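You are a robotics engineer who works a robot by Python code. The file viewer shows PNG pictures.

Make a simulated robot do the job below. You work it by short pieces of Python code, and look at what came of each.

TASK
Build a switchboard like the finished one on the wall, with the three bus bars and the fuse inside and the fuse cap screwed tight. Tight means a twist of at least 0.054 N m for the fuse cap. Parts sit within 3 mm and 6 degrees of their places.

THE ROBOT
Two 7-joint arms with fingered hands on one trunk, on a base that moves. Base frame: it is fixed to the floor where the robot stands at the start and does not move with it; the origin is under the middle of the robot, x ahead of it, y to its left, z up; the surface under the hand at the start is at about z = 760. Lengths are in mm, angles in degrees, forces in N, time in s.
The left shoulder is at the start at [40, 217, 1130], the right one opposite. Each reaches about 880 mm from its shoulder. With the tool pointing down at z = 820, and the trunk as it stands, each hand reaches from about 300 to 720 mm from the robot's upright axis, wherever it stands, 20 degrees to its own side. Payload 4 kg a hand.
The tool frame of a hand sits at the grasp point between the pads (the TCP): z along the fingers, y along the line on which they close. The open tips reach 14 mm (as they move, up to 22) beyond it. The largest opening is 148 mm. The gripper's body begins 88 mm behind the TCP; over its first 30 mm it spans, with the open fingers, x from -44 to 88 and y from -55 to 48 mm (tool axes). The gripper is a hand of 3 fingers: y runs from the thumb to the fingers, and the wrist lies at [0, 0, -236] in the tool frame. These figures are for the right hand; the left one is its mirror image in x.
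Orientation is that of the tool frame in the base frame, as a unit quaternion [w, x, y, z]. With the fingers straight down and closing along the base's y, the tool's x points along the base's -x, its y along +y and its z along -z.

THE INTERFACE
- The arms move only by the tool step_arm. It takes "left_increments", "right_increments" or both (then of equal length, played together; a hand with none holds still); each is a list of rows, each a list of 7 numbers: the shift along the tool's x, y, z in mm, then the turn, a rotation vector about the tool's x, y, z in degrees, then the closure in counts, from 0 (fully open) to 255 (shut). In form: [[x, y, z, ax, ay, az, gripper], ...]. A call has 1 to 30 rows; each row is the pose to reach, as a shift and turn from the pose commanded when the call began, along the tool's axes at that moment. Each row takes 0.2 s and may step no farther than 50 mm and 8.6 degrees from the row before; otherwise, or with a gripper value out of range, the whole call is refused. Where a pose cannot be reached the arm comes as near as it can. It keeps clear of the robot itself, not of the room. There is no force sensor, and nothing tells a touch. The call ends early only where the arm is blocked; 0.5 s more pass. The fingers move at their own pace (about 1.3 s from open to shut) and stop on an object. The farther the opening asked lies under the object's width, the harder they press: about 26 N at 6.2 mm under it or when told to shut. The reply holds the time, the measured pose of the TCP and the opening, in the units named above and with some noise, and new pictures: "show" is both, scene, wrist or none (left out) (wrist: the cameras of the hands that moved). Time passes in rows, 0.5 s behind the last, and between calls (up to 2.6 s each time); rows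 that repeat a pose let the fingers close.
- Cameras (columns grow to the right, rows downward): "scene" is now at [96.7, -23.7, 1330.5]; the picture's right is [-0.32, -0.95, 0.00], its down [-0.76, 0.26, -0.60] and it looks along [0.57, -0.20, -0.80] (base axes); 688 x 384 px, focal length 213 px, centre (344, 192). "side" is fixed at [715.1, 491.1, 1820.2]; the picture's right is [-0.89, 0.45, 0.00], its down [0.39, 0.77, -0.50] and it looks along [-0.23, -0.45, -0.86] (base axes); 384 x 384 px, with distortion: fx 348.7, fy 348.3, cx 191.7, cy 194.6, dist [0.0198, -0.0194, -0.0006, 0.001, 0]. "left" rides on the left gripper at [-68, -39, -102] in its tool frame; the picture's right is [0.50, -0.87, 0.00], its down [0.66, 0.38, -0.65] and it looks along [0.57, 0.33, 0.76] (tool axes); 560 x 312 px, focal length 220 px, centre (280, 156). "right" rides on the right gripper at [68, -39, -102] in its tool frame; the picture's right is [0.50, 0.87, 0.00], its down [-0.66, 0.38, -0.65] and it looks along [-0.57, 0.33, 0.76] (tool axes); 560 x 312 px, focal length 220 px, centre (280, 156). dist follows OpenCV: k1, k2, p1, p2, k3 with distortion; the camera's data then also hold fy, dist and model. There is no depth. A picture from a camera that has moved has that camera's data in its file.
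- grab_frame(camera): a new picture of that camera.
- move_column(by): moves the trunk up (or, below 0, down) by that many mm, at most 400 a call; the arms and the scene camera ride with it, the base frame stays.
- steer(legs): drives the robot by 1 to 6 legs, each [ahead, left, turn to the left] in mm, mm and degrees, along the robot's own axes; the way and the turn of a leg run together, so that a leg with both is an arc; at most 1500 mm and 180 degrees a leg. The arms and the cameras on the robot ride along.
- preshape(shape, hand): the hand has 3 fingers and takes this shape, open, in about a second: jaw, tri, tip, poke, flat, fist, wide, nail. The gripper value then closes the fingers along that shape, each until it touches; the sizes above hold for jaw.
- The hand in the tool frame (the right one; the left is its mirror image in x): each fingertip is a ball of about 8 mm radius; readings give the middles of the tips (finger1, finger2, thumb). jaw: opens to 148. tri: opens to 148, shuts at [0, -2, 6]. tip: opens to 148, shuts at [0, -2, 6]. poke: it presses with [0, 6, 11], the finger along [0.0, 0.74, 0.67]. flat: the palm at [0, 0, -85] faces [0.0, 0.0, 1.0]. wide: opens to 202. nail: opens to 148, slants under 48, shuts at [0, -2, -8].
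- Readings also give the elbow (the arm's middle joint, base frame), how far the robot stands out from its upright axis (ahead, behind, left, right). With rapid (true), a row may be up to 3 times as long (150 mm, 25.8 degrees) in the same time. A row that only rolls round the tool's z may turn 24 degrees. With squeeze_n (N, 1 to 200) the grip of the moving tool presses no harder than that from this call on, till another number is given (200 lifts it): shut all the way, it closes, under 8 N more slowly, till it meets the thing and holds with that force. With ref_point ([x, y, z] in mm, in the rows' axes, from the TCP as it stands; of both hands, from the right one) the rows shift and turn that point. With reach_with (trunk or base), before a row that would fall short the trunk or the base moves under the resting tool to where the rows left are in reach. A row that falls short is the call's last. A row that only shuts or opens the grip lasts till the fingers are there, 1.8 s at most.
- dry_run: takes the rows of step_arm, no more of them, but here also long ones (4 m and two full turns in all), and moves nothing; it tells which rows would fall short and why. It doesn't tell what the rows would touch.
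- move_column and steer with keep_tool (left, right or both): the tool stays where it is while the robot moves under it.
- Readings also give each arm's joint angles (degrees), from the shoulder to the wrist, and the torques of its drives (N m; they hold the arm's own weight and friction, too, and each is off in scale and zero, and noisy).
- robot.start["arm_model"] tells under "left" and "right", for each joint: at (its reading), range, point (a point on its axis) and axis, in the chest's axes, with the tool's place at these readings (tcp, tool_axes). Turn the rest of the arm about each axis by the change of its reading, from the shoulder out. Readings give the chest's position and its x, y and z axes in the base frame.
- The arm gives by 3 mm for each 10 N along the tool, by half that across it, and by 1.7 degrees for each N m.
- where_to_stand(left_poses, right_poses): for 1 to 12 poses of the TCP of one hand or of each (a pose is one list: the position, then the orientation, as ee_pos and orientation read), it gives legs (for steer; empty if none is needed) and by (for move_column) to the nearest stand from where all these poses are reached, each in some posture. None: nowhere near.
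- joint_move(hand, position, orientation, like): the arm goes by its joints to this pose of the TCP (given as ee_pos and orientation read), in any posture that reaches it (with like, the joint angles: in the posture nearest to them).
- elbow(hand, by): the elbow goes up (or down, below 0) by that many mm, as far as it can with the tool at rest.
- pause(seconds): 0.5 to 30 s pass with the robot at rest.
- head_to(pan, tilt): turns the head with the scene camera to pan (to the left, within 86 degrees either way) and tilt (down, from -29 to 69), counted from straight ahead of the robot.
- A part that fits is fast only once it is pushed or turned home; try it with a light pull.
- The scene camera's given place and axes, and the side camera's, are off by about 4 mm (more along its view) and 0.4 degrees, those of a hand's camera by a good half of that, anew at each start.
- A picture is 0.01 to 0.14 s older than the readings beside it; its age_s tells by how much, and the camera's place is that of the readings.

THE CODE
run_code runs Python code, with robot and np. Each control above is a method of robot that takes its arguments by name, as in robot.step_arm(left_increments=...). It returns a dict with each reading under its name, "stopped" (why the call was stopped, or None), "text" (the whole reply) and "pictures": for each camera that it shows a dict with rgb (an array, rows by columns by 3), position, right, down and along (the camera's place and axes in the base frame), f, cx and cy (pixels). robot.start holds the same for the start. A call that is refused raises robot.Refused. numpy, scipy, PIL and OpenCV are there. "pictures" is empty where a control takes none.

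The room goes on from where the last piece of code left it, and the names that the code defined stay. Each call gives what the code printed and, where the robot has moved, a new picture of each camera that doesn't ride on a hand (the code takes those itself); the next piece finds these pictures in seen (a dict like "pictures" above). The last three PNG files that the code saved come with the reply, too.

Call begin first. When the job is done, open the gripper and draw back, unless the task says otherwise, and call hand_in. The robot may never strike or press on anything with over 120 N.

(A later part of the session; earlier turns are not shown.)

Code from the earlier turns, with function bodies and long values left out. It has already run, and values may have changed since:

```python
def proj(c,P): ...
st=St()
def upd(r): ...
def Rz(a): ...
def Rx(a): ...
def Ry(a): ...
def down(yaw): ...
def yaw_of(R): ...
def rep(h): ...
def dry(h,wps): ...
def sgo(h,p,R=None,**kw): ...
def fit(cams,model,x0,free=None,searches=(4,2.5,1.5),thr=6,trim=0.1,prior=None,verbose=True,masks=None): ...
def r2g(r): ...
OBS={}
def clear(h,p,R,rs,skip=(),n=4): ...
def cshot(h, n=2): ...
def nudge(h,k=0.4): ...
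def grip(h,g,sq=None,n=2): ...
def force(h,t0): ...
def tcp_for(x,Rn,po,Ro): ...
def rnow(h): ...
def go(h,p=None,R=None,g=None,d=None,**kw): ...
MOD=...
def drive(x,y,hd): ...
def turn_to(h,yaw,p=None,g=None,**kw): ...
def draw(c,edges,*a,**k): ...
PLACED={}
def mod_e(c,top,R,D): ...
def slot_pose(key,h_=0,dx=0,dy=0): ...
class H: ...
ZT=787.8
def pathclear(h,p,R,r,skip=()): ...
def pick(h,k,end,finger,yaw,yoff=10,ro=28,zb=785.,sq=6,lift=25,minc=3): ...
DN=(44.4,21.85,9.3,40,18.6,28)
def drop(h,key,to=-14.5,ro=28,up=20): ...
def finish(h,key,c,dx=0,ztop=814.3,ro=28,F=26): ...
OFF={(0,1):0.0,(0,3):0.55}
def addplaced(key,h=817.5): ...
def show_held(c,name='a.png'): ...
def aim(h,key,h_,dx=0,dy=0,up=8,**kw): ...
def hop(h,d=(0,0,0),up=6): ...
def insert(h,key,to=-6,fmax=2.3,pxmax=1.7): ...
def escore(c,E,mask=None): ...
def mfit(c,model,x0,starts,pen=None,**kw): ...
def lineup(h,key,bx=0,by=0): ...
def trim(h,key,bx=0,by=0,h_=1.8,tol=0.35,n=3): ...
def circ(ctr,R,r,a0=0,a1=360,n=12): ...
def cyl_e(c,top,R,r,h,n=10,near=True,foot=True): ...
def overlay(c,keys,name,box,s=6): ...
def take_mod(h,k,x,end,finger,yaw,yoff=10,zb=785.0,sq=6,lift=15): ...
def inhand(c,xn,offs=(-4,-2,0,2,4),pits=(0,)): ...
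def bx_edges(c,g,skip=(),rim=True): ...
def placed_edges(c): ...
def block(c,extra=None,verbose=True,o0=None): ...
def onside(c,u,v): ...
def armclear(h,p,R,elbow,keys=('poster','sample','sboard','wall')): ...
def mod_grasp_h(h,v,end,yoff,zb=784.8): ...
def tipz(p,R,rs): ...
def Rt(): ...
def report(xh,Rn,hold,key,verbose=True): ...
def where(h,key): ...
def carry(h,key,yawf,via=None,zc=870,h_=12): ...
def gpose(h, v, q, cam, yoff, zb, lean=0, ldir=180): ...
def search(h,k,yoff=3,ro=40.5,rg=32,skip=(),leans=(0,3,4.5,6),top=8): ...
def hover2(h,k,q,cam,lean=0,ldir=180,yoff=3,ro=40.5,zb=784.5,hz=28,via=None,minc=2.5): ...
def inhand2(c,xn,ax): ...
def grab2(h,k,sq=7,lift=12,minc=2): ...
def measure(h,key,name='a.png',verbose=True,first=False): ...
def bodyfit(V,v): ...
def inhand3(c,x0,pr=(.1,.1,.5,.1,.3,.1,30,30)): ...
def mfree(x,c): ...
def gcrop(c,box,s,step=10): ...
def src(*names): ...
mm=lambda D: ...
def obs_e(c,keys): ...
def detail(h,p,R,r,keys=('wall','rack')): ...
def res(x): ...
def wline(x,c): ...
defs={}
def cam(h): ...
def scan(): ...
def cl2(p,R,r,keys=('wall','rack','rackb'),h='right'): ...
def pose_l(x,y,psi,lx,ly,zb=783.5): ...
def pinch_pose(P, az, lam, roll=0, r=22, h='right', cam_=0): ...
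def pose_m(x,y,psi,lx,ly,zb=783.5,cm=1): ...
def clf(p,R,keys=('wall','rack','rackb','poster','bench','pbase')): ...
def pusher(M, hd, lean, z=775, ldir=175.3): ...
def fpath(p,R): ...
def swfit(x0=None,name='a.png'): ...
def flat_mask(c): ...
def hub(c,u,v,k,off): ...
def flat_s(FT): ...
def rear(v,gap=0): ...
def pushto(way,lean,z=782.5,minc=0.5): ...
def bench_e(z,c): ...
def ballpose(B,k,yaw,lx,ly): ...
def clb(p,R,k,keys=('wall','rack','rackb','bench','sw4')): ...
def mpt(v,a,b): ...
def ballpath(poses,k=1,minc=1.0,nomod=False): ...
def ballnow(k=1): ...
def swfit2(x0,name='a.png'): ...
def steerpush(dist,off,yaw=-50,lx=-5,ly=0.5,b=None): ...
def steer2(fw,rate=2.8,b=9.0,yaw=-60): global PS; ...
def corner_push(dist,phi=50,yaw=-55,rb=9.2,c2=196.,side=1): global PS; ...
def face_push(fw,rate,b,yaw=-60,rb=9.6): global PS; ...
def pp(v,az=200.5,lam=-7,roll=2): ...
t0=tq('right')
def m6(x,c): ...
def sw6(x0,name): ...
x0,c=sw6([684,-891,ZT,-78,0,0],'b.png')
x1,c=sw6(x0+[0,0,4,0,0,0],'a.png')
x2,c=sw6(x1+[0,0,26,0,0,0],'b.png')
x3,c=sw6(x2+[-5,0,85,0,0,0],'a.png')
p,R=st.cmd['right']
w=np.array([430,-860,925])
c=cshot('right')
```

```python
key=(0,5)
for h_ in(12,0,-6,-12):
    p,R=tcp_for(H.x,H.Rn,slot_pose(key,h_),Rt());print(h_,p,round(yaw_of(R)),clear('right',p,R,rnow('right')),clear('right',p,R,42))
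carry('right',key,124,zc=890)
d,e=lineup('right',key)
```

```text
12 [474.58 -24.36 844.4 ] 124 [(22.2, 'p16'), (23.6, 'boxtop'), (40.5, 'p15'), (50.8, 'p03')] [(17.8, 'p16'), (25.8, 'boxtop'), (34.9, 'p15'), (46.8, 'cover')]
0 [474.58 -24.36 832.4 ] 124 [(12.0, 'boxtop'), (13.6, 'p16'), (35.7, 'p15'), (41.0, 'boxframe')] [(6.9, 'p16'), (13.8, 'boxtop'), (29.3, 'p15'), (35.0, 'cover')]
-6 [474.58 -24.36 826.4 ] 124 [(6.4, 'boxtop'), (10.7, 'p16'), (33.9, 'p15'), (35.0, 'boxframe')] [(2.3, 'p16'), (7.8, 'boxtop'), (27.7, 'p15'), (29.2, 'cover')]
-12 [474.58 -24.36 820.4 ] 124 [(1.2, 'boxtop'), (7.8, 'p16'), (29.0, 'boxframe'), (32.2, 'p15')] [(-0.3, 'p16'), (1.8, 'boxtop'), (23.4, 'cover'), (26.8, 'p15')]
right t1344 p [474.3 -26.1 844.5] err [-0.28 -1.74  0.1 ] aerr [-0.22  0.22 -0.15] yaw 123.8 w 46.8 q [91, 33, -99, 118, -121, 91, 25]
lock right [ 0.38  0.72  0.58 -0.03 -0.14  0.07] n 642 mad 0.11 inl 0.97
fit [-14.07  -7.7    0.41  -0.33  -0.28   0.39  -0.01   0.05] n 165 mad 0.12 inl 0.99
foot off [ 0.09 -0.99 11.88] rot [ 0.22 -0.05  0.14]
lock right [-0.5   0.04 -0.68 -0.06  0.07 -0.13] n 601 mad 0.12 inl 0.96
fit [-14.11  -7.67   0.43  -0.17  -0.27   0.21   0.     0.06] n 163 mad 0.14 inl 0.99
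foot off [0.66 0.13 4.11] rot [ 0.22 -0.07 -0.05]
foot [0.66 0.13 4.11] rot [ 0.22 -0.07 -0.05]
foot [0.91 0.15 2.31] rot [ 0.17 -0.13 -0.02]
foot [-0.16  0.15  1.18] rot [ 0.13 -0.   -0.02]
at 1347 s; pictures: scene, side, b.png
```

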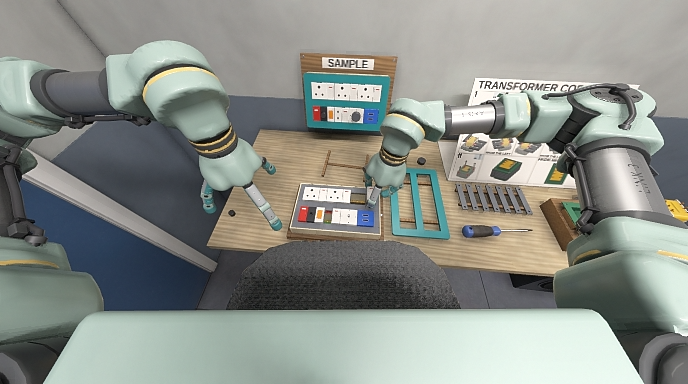

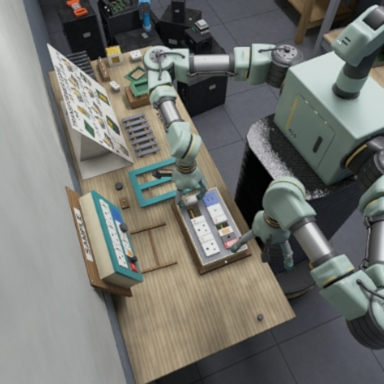

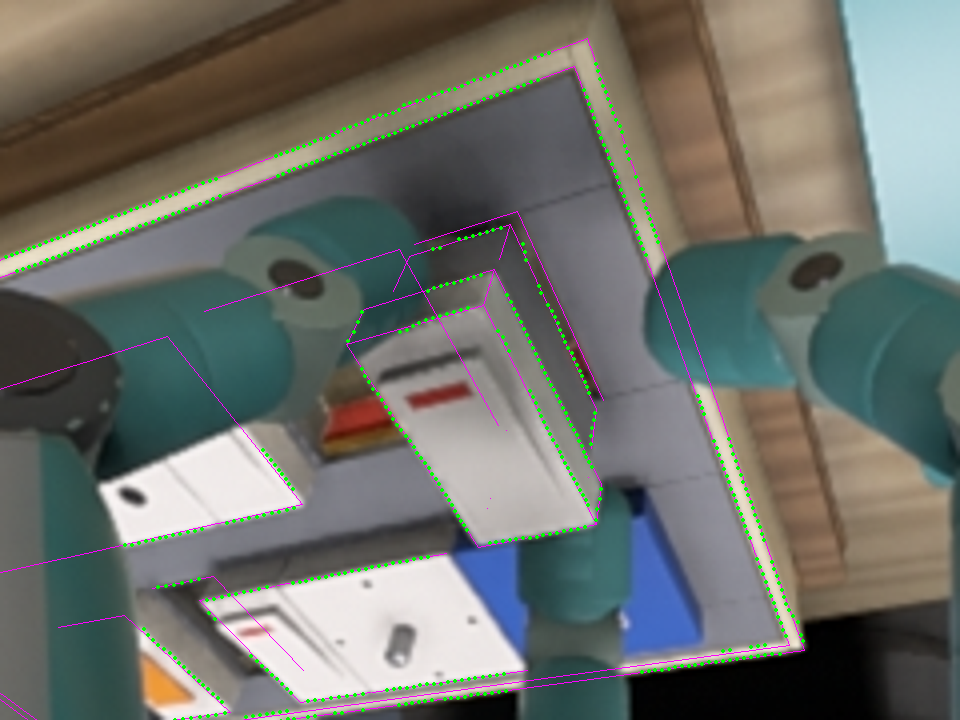

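```python
ok=insert('right',key,to=-6);print(ok,where('right',key))
```

```text
h -0.3 F [ 0.   0.2 -0.3] px [-0.2  0.1  0.1 -0. ]
h -1.8 F [-0.1  0.1 -0.1] px [-0.2  0.1  0.1 -0. ]
h -3.3 F [-0.6  0.1  0. ] px [ 0.3  0.3  0.4 -0.1]
h -4.8 F [-1.3  0.8  2.4] px [ 0.7  0.1  0.7 -0.5]
 caught at [-0.3   0.01 -3.25]
 wiggle 0.9 F [ 0.3  0.8 -0.4] px [-0.1  0.5  0.4 -0.3]
h -6.0 F [-0.2  0.6  0.1] px [ 0.2  0.4  0.4 -0.3]
True (array([ 0.05, -0.25, -5.45]), array([ 0.06, -0.14, -0.04]))
at 1352 s; pictures: scene, side, a.png
```

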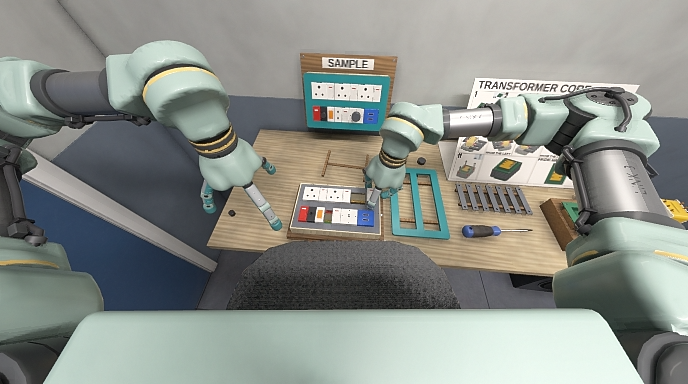

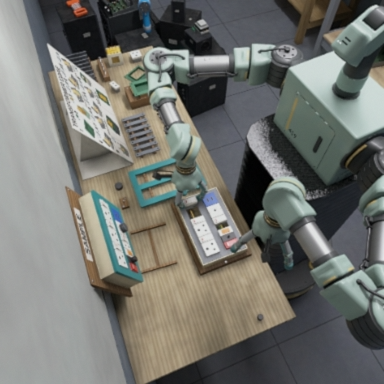

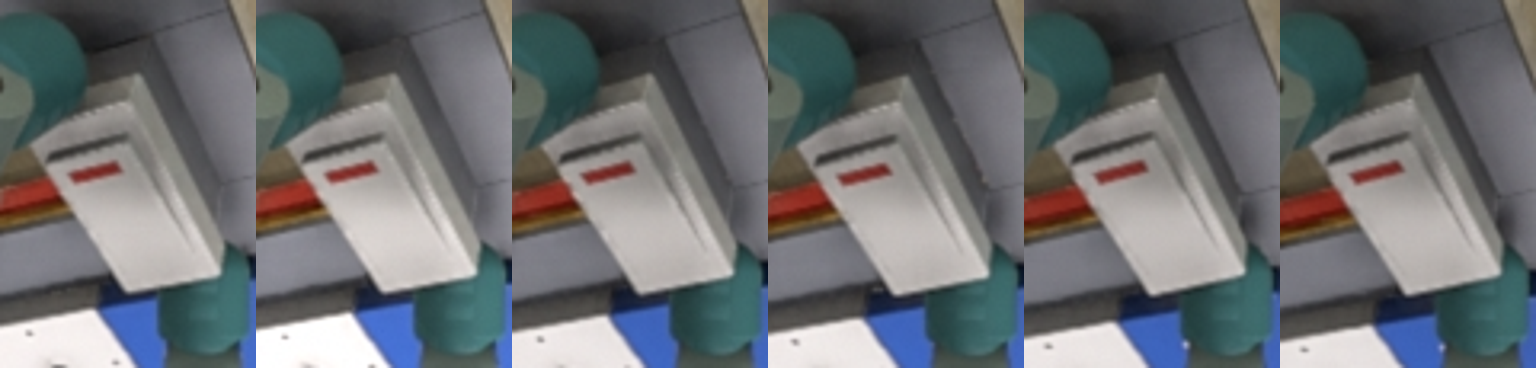

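```python
x,c=drop('right',key,to=-8.5,ro=42,up=26);overlay(c,[key,(1,6),(1,5)],'b.png',(150,20,420,220),4)
```

```text
F [-0.32  0.05  0.05]
right grip 137.83783783783784 w 67.3 tips [[35.5, 21.0, 7.0], [-36.3, 21.3, 6.1], [-0.1, -42.3, 5.2]]
lock right [-0.63  0.45 -0.91  0.11  0.36 -0.13] n 613 mad 0.13 inl 0.99
seated off [ 0.05  0.38 -0.76  0.04  1.82  0.32] n 116 mad 0.07 inl 0.98
at 1355 s; pictures: scene, side, a.png, b.png
```

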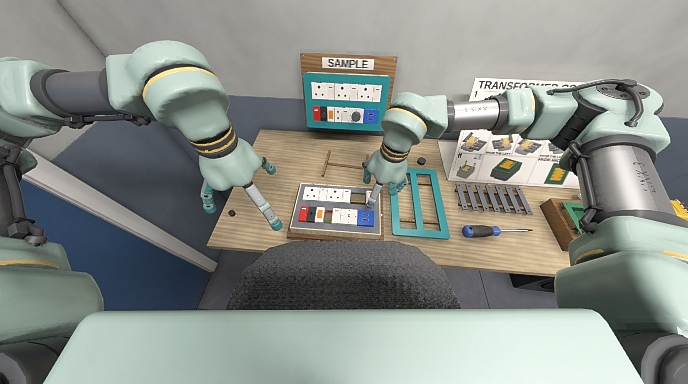

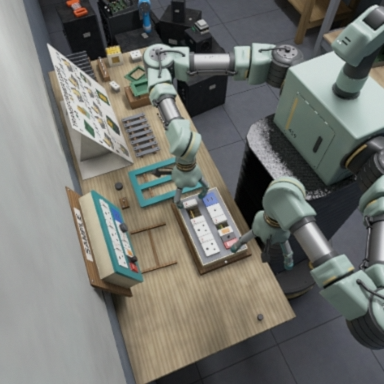

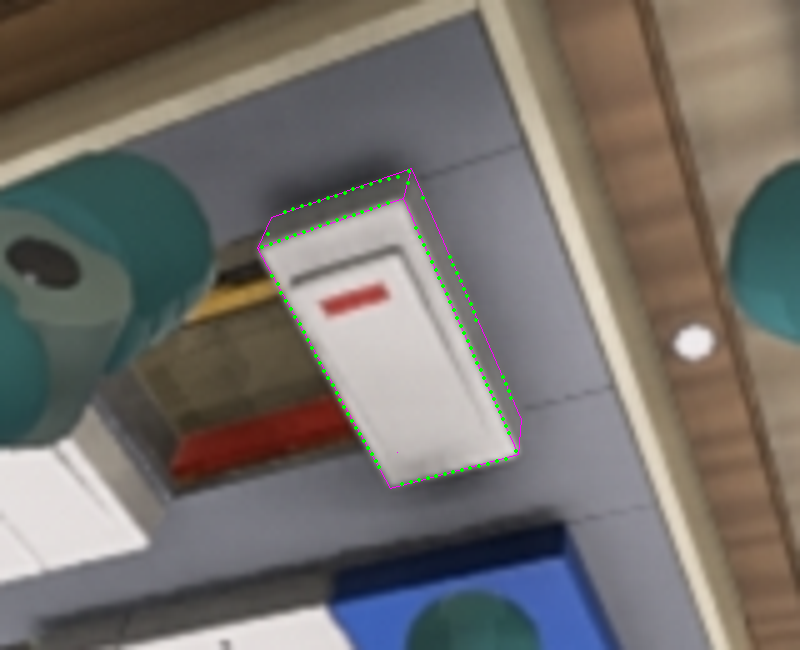

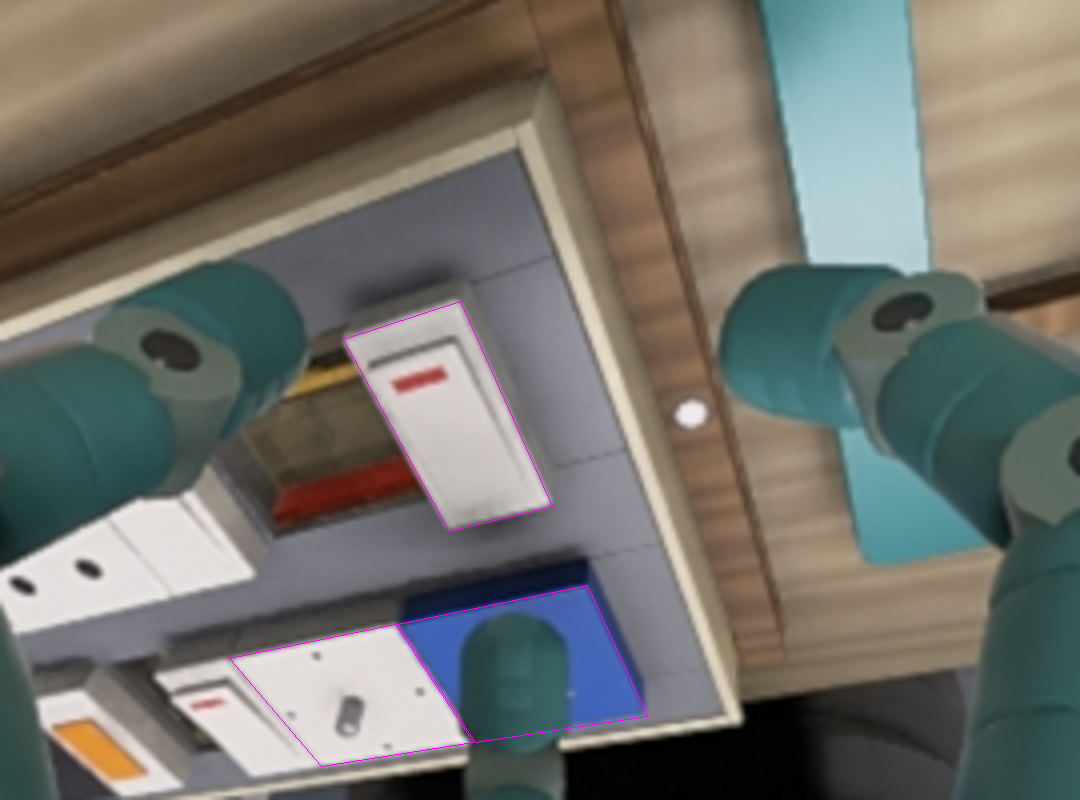

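```python
x=finish('right',key,c,-5.5,815.8,ro=42);addplaced(key);OFF[key]=x[1];print(PLACED,MOD)
```

```text
push [ 28. -90.] read z [833.1, 832.3, 832.2, 832.2, 832.0, 831.9, 831.9] F [3.0, 7.0, 12.0, 14.0, 19.0, 25.0, 28.0]
lock right [-0.83 -0.12 -0.4  -0.09  0.   -0.04] n 633 mad 0.14 inl 1.00
seated off [-0.05  0.31 -0.4   0.11  1.28  0.2 ] n 103 mad 0.08 inl 0.99
{(0, 1): 'swC', (0, 3): 'swB', (1, 4): 'swA', (1, 2): 'ind', (1, 0): 'red', (1, 1): 'fuseh', (0, 0): 'sockL', (1, 6): 'usb', (0, 2): 'sock2', (1, 5): 'reg', (0, 5): 'sw4'} {'sock3': [343.9, -815, 85.4, 44.5], 'pin2': [np.float64(498.07494654978353), np.float64(-672.3061784354129), np.float64(106.55639500689502), 22]}
at 1368 s; pictures: scene, side, b.png
```

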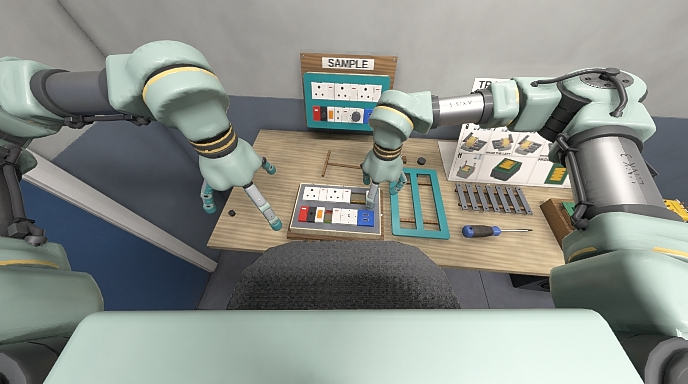

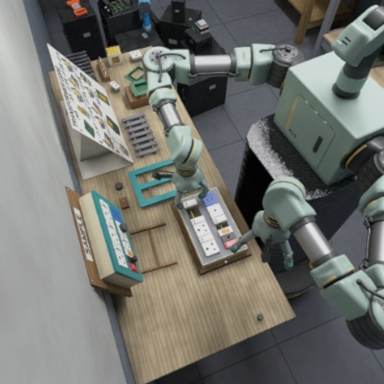

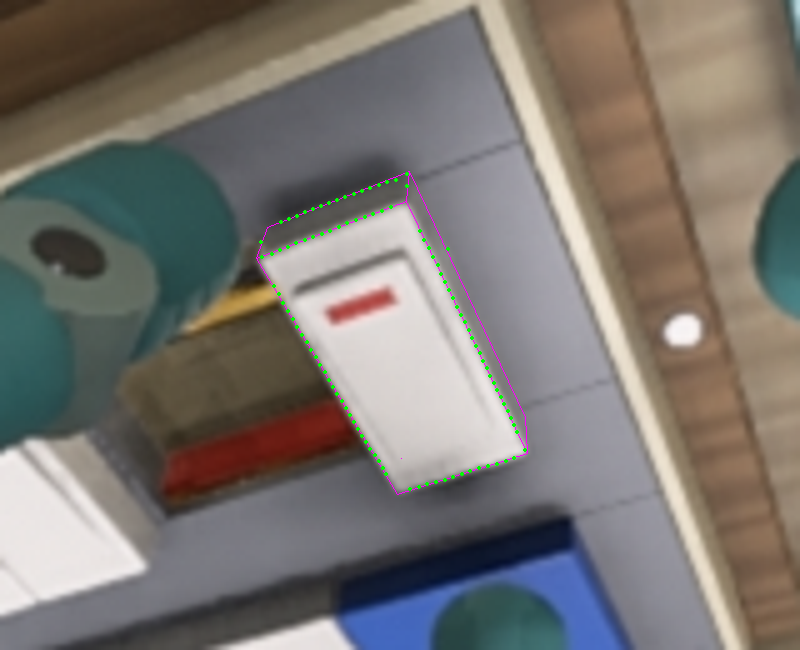

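```python
go('right',d=[0,0,80],verbose=False);sgo('right',[440,-190,940],down(120),verbose=False)
drive(-25,-640,0)
upd(robot.head_to(pan=-5,tilt=55))
search('left','pin2',yoff=10,ro=28,rg=20,leans=(0,3),top=3)
p,R,yw=gpose('left',MOD['pin2'],2,0,10,785);print(p,yw,dry('left',[(p+[-60,60,130],R),(p+[0,0,35],R),(p,R)]));rep('left')
```

```text
None [-14.6, -634.1, 0.4] [314.0, -443.0, 949.5] [375.4, -889.8, 941.1]
(13.6, 2, 0, 137, 0, 0, (13.6, 'sblock'), [784.5, 784.5, 784.5])
(13.6, 2, 1, 257, 0, 0, (13.6, 'sblock'), [784.5, 784.5, 784.5])
(11.6, 2, -1, 17, 3, 160, (14.4, 'sblock'), [783.8, 785.2, 785.4])
[ 500.92 -681.89  791.  ] 136.55639500689495 every row is in reach
left fingertips at the last pose, as now bent (base frame): [[422.0, -664.0, 785.0], [525.0, -762.0, 785.0], [558.0, -623.0, 785.0]]
left t1375 p [ 314.1 -444.4  950.6] err [ 0.1 -1.4  1.1] aerr [ 0.16 -0.02 -0.16] yaw 75.3 w 147.7 q [99, 47, -85, 138, -115, 115, 38]
at 1375 s; pictures: scene, side
```

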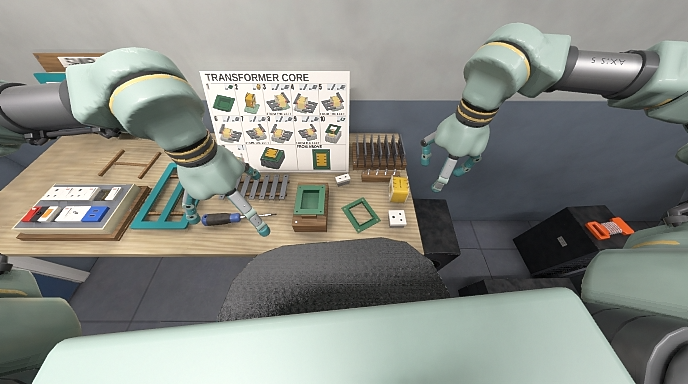

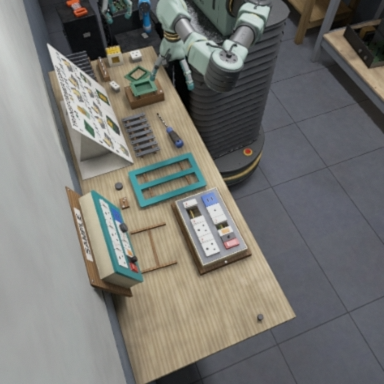

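```python
grip('left',r2g(28),200)
w=p+[-50,30,120];print(pathclear('left',w,R,28));turn_to('left',136.6,w,verbose=False)
H.obl=False;H.q=0
print(pick('left','pin2',-1,1,137,yoff=10,ro=28,lift=25))
```

```text
left grip 186.0810810810811 w 39.2 tips [[-23.0, 14.2, 5.7], [24.1, 13.6, 5.6], [0.4, -28.1, 6.4]]
(79.2, 'jigtop')
clearance (13.9, 'sblock')
left t1382 p [ 501.6 -682.6  827.2] err [ 0.68 -0.71  1.2 ] aerr [ 0.26  0.02 -0.24] yaw 136.3 w 39.1 q [82, 3, -88, 76, -133, 109, 84]
mfit [ 496.81 -672.81  105.86] n 125 mad 0.19 inl 1.00 [5.82 5.82 7.41 6.24 5.31]
left grip 255 w 22.1 tips [[-16.2, 11.0, 6.4], [16.3, 9.2, 5.5], [-0.4, -20.1, 6.3]]
[[-16.9, 9.3, 6.4], [14.8, 9.9, 5.6], [-0.4, -20.1, 6.3]]
mfit [-9.25 -4.89  2.72 -0.69  2.87  0.69  0.07  0.12] n 154 mad 0.12 inl 1.00 [5.49 7.17 7.17 7.17 5.41]
True
at 1387 s; pictures: scene, side, c.png, b.png, a.png
```

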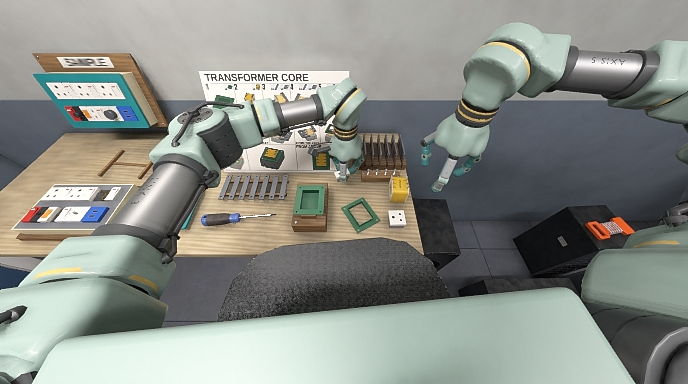

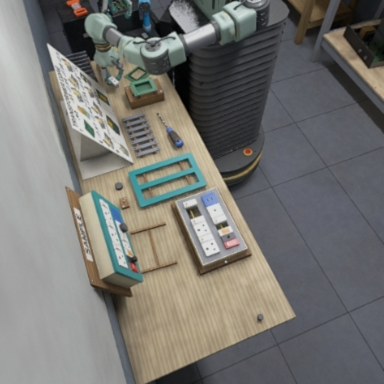

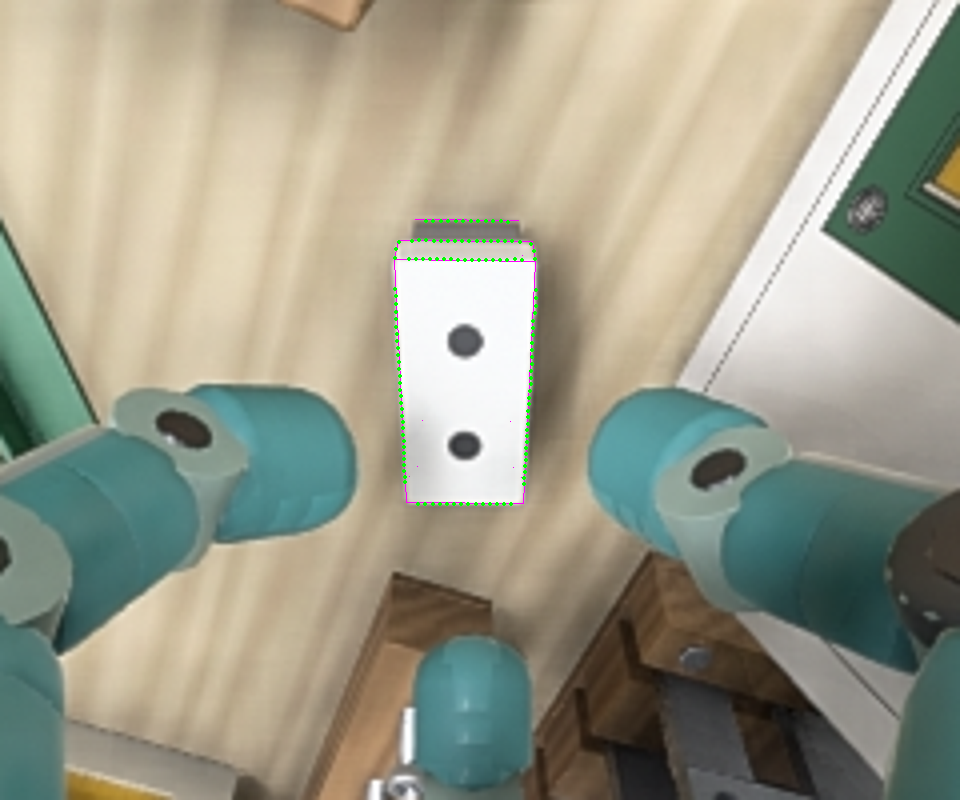

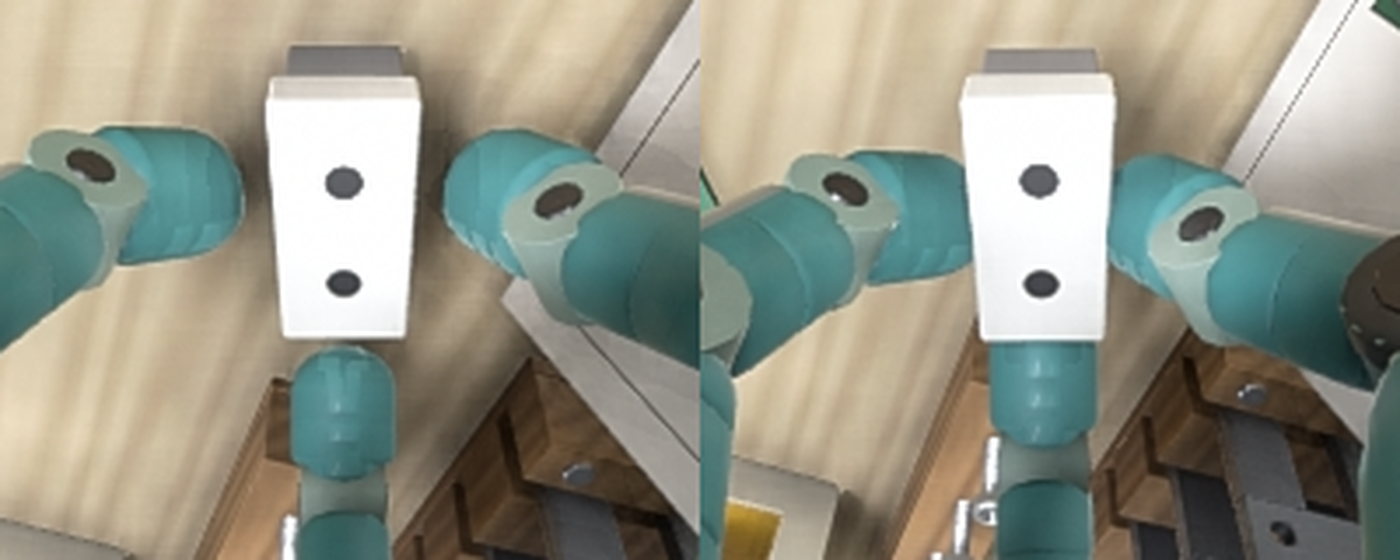

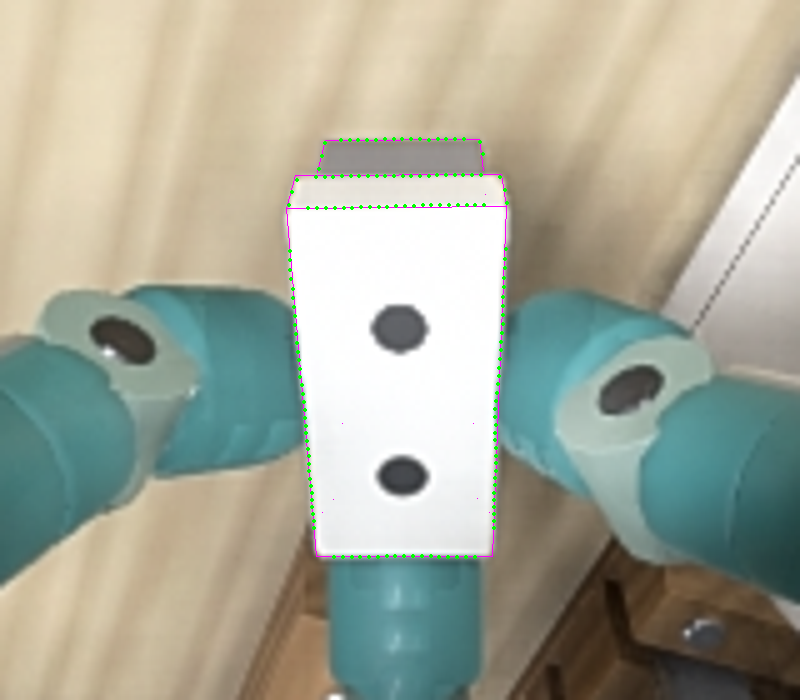

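```python
HK=('x','Rn','D','k','q','obl','end','z0')
HL={k:getattr(H,k) for k in HK}
go('left',d=[-15,0,70],verbose=False);turn_to('left',60,[370,-440,930],verbose=False)
p,R,yw=gpose('right',MOD['sock3'],1,0,3,784.8);print(p,yw)
ok=hover2('right','sock3',1,0,yoff=3,ro=41,zb=784.8,hz=30,via=np.array([-10,0,70]));print(ok,MOD['sock3'])
```

```text
[ 340.91 -814.76  790.8 ] 145.4
to via (64.8, 'coil')
clearance (9.8, 'green')
right t1394 p [ 340.3 -815.4  823.2] err [-0.61 -0.64  2.4 ] aerr [0.14 0.08 0.05] yaw 145.4 w 66.5 q [92, 45, -106, 133, -127, 93, 6]
mfit [ 343.81 -814.88   85.67] n 169 mad 0.18 inl 0.98 [4.46 6.56 6.56 4.77 4.77]
True [np.float64(343.80693823835753), np.float64(-814.8835127281939), np.float64(85.67310081207545), 44.5]
at 1394 s; pictures: scene, side, c.png
```

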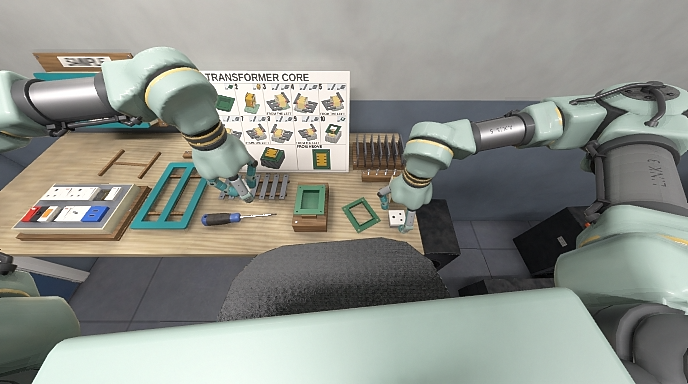

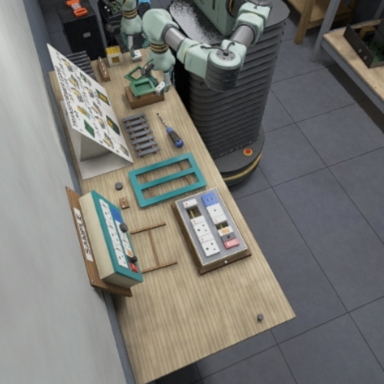

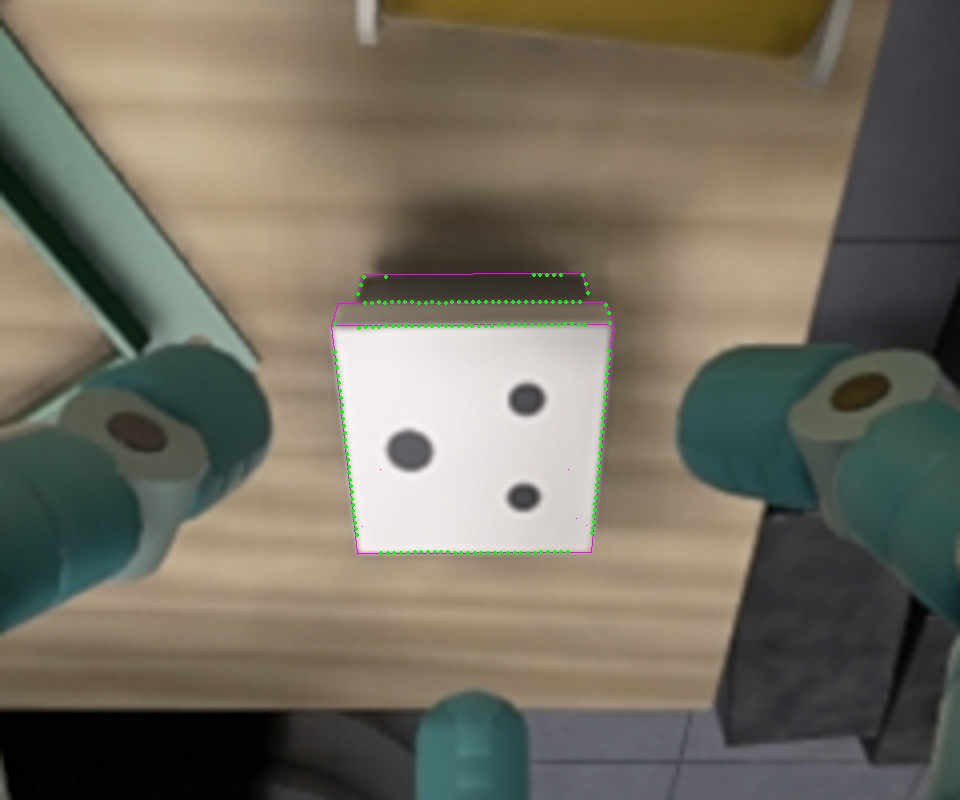

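```python
nudge('right',0.6);grab2('right','sock3',sq=7,lift=15);H.obl=True;print(H.x,st.last['right_fingertips'])
```

```text
(9.5, 'green')
right grip 255 w 45.4 tips [[27.1, 17.1, 5.7], [-20.4, 11.9, 4.4], [0.5, -30.2, 5.2]]
[[27.1, 17.1, 5.7], [-19.8, 11.1, 4.7], [0.2, -30.3, 5.7]]
nominal [ 2.6 -1.5  3. ]
mfit [ 2.43 -0.99  2.64  2.32 -0.55  0.29 -0.31  0.04] n 165 mad 0.06 inl 0.98 [6.09 6.09 4.2  4.11 3.3 ]
mfit [ 4.15 -1.18  1.98 -0.4  -1.03 -0.66  1.01 -0.48] n 210 mad 0.10 inl 0.98 [4.87 6.31 6.31 4.19 4.56]
[ 4.15 -1.18  1.98 -0.4  -1.03 -0.66  1.01 -0.48] [[27.1, 17.1, 5.7], [-19.8, 11.1, 4.7], [0.2, -30.3, 5.7]]
at 1398 s; pictures: scene, side, b.png, a.png
```

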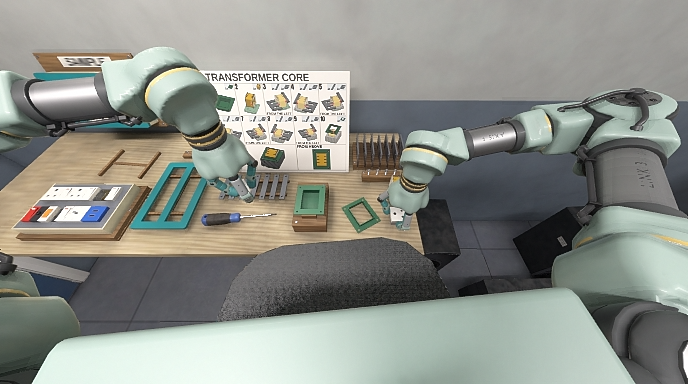

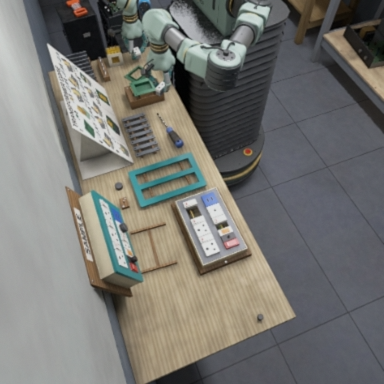

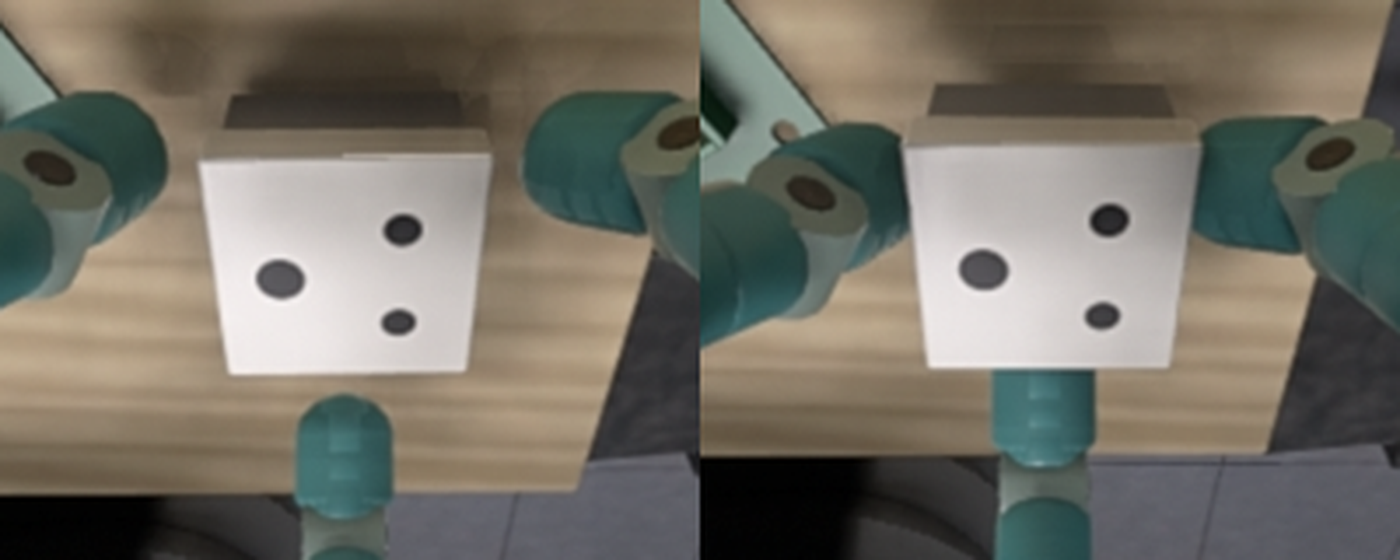

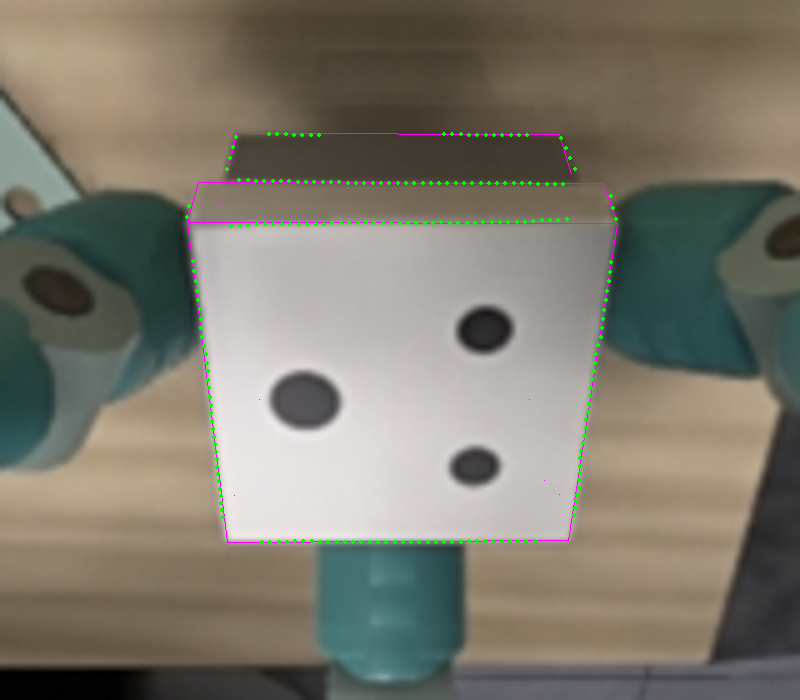

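```python
H.x=inhand3(H.c1,H.x)
go('right',d=[0,0,60],verbose=False);turn_to('right',100,[385,-835,925],verbose=False)
drive(45,60,0)
upd(robot.head_to(pan=0,tilt=55));turn_to('right',55,[470,-120,900],verbose=False);c=cshot('right');H.x=inhand3(c,H.x);show_held(c)
key=(0,4)
for h_ in(12,0,-3,-6):
    p,R=tcp_for(H.x,H.Rn,slot_pose(key,h_),Rt());print(h_,p,round(yaw_of(R)),clear('right',p,R,rnow('right')),clear('right',p,R,40))
```

```text
fit [ 4.13 -1.17  2.06  0.02 -1.01 -0.68  0.88 -0.  ] n 210 mad 0.11 inl 0.98
None [35.5, 55.0, 0.8] [423.9, 250.9, 929.6] [440.4, -145.5, 924.1]
fit [ 4.99 -1.74  2.04  1.23 -0.86 -0.2  -0.   -0.  ] n 216 mad 0.07 inl 1.00
12 [476.84  30.69 846.91] 55 [(14.6, 'r03'), (17.8, 'p03'), (21.6, 'p05'), (21.7, 'r05')] [(14.5, 'r03'), (17.5, 'p02'), (17.5, 'p03'), (21.1, 'p16')]
0 [476.84  30.69 834.91] 55 [(2.6, 'r03'), (5.8, 'p03'), (11.6, 'p05'), (13.3, 'r05')] [(2.8, 'r03'), (5.5, 'p02'), (5.5, 'p03'), (10.3, 'p16')]
-3 [476.84  30.69 831.91] 55 [(-0.4, 'r03'), (2.8, 'p03'), (9.3, 'p05'), (11.7, 'r05')] [(-0.0, 'r03'), (2.5, 'p02'), (2.5, 'p03'), (7.8, 'p16')]
-6 [476.84  30.69 828.91] 55 [(-3.4, 'r03'), (-0.2, 'p03'), (7.4, 'p05'), (9.1, 'boxtop')] [(-2.6, 'r03'), (-0.5, 'p02'), (-0.5, 'p03'), (5.6, 'p16')]
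at 1407 s; pictures: scene, side, a.png
```

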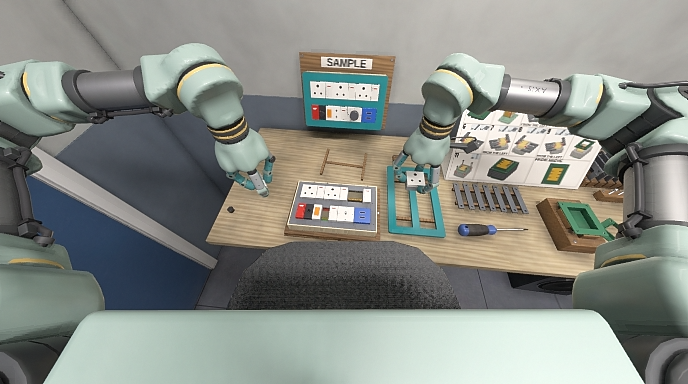

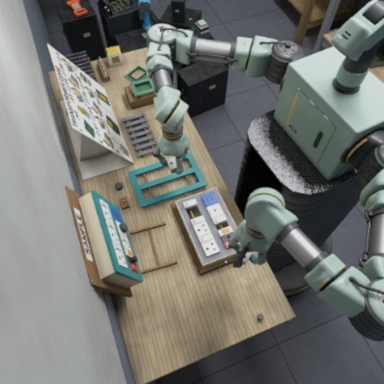

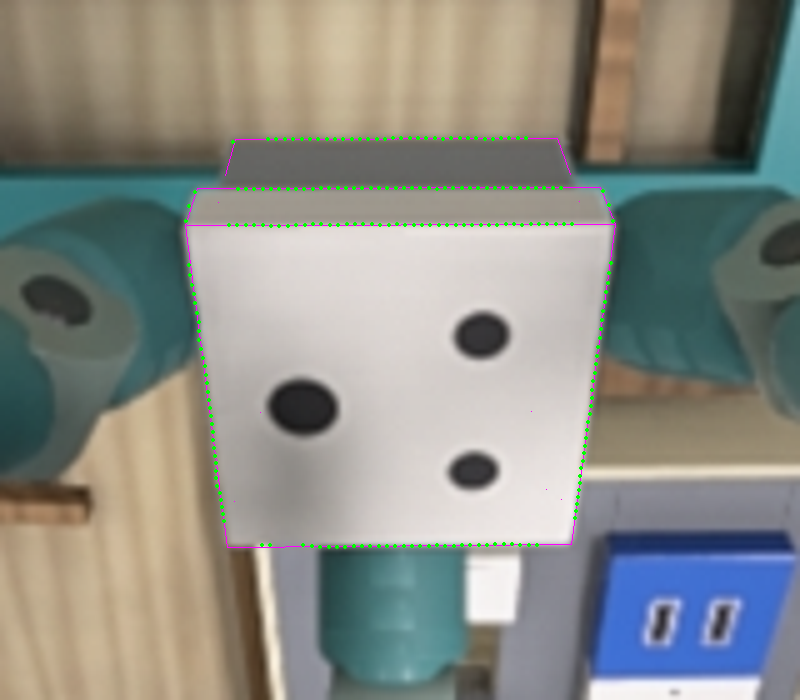

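```python
s_=defs['measure'][1].replace("    y=fit(V","    if getattr(H,'fixw',False): pr=list(pr[:6])+[30,30]\n    y=fit(V");exec(s_);H.fixw=True
carry('right',key,55,zc=890)
d,e=lineup('right',key,0,0.35)
```

```text
right t1411 p [478.   32.  846.8] err [ 1.16  1.31 -0.11] aerr [-0.09 -0.06  0.1 ] yaw 55.5 w 43.5 q [87, 18, -92, 105, -128, 108, 88]
lock right [-0.81 -1.52 -0.28  0.18  0.09 -0.17] n 647 mad 0.09 inl 1.00
fit [ 5.28 -2.57  1.74  1.42 -0.3   0.2  -0.    0.  ] n 223 mad 0.09 inl 0.96
foot off [ 1.26  1.09 12.81] rot [0.01 0.48 0.56]
lock right [ 0.33  0.45  0.07  0.09 -0.05  0.14] n 618 mad 0.08 inl 1.00
fit [ 5.14 -2.61  1.56  1.58 -0.3  -0.32 -0.01  0.  ] n 220 mad 0.09 inl 0.99
foot off [-0.35  0.02  3.67] rot [ 0.06  0.04 -0.65]
foot [-0.35  0.01  3.67] rot [ 0.06  0.04 -0.65]
foot [-0.18  0.53  2.13] rot [ 0.06 -0.02 -0.64]
at 1413 s; pictures: scene, side, b.png
```

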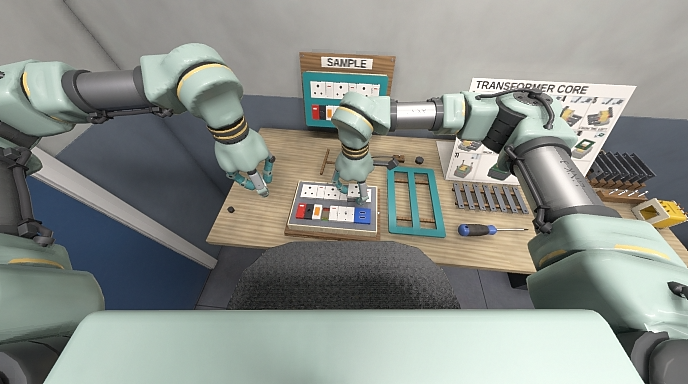

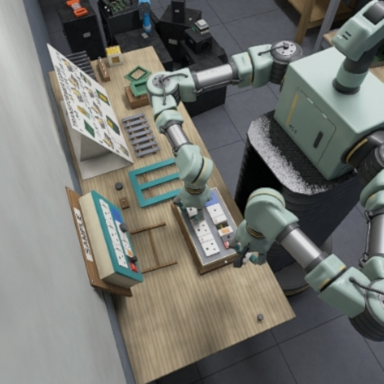

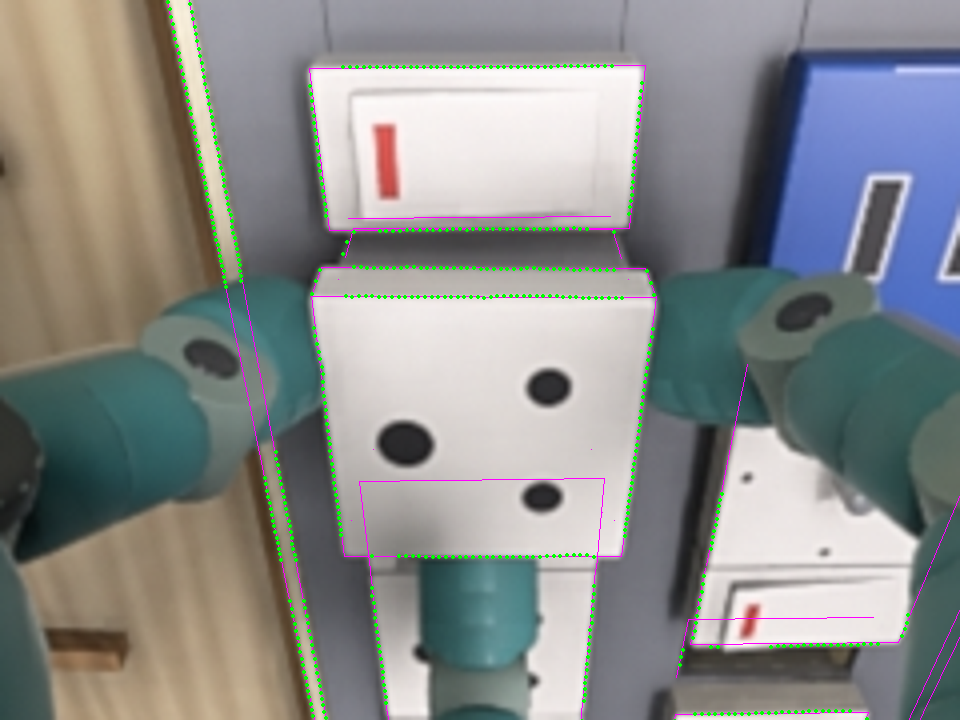

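```python
ok=insert('right',key,to=-3.2);print(ok,where('right',key))
```

```text
h 0.6 F [ 0.2 -0.1 -0.3] px [-0.1 -0.1  0.1  0. ]
h -0.9 F [-0.3 -0.1  0.8] px [-0.1  0.3  0.1 -0. ]
h -2.4 F [-0.5  0.7  3.4] px [-0.   0.4  0.3  0.1]
 caught at [-0.01  0.95 -0.96]
 wiggle 0.9 F [0.4 1.2 2. ] px [0.1 0.  0.3 0.2]
h -3.2 F [-0.3  1.   3.9] px [ 0.1 -0.3  0.4  0.2]
 caught at [ 0.34  1.03 -1.27]
 wiggle 0.9 F [1.  3.5 3.4] px [-0.1 -0.4  0.2  0.3]
 wiggle 1.4 F [0.6 2.  3.8] px [-0.   0.2  0.5  0.4]
False (array([ 0.16,  0.93, -1.71]), array([ 0.39, -0.23, -0.57]))
at 1422 s; pictures: scene, side, a.png
```

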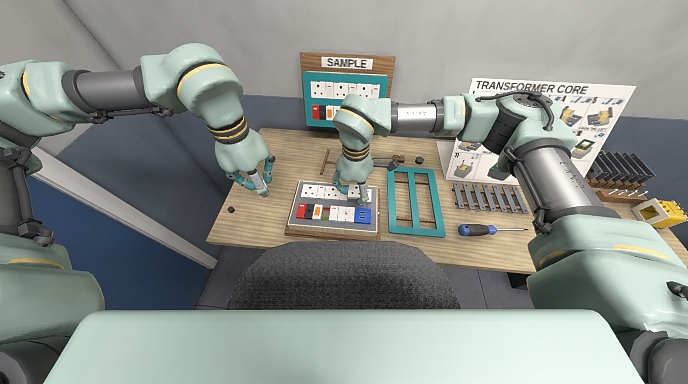

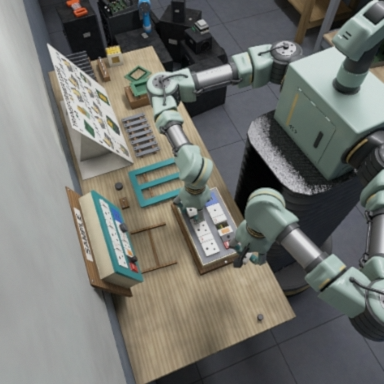

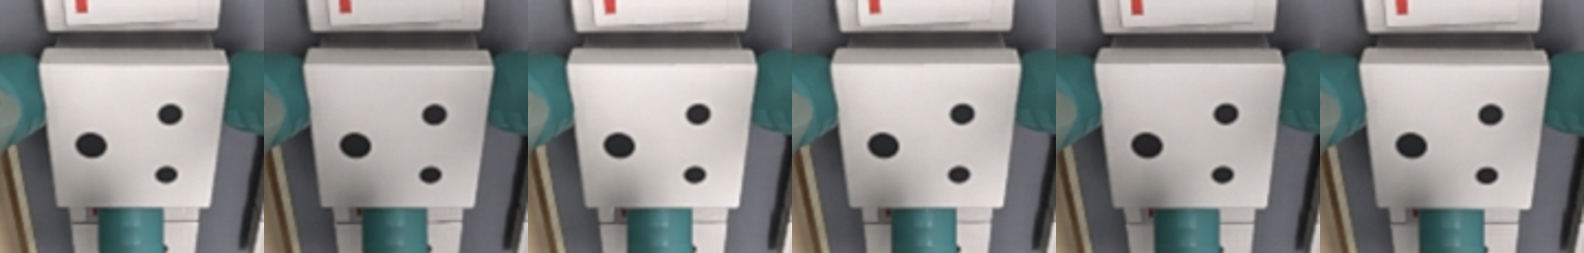

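```python
go('right',d=[0,0,5],verbose=False);d,e=measure('right',key,'b.png')
aim('right',key,3.0,0,-0.2);d,e=measure('right',key,'b.png');d,e=trim('right',key,0,-0.1)
ok=insert('right',key,to=-2.5,fmax=3);print(ok,where('right',key))
```

```text
lock right [ 0.84 -1.21  0.71  0.07  0.    0.1 ] n 630 mad 0.08 inl 1.00
fit [ 5.38 -2.05  1.59  1.61 -0.38  0.03 -0.54 -0.  ] n 214 mad 0.10 inl 0.84
foot off [-1.47  0.57  0.99] rot [ 0.12 -0.09 -0.27]
lock right [-0.45  0.56 -0.74 -0.12  0.09  0.27] n 732 mad 0.10 inl 0.98
fit [ 5.31 -2.06  1.65  1.79 -0.37 -0.22 -0.54 -0.01] n 215 mad 0.13 inl 0.89
foot off [ 0.21 -0.79  3.61] rot [ 0.3  -0.09 -0.52]
foot [ 0.21 -0.79  3.61] rot [ 0.3  -0.09 -0.52]
foot [0.26 0.59 1.87] rot [ 0.29 -0.1  -0.51]
foot [ 0.5  -0.62  2.22] rot [ 0.28 -0.13 -0.51]
foot [-0.24  0.1   1.48] rot [ 0.28 -0.07 -0.5 ]
h -0.0 F [-0.3  0.3  0.3] px [ 0.   0.6  0.3 -0.1]
h -1.5 F [-0.1  0.8  2.5] px [0.2 1.6 0.7 0.1]
h -2.5 F [-0.4  0.6  4.4] px [0.2 2.2 0.9 0.1]
 caught at [ 0.04 -0.51 -0.7 ]
 wiggle 0.9 F [0.2 0.6 1.9] px [0.4 1.8 1.2 0.1]
 wiggle 1.4 F [ 0.7 -0.1  2.5] px [ 0.4  1.5  1.2 -0.1]
True (array([ 0.08,  0.06, -0.99]), array([ 0.24, -0.26, -0.48]))
at 1433 s; pictures: scene, side, b.png, a.png
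```

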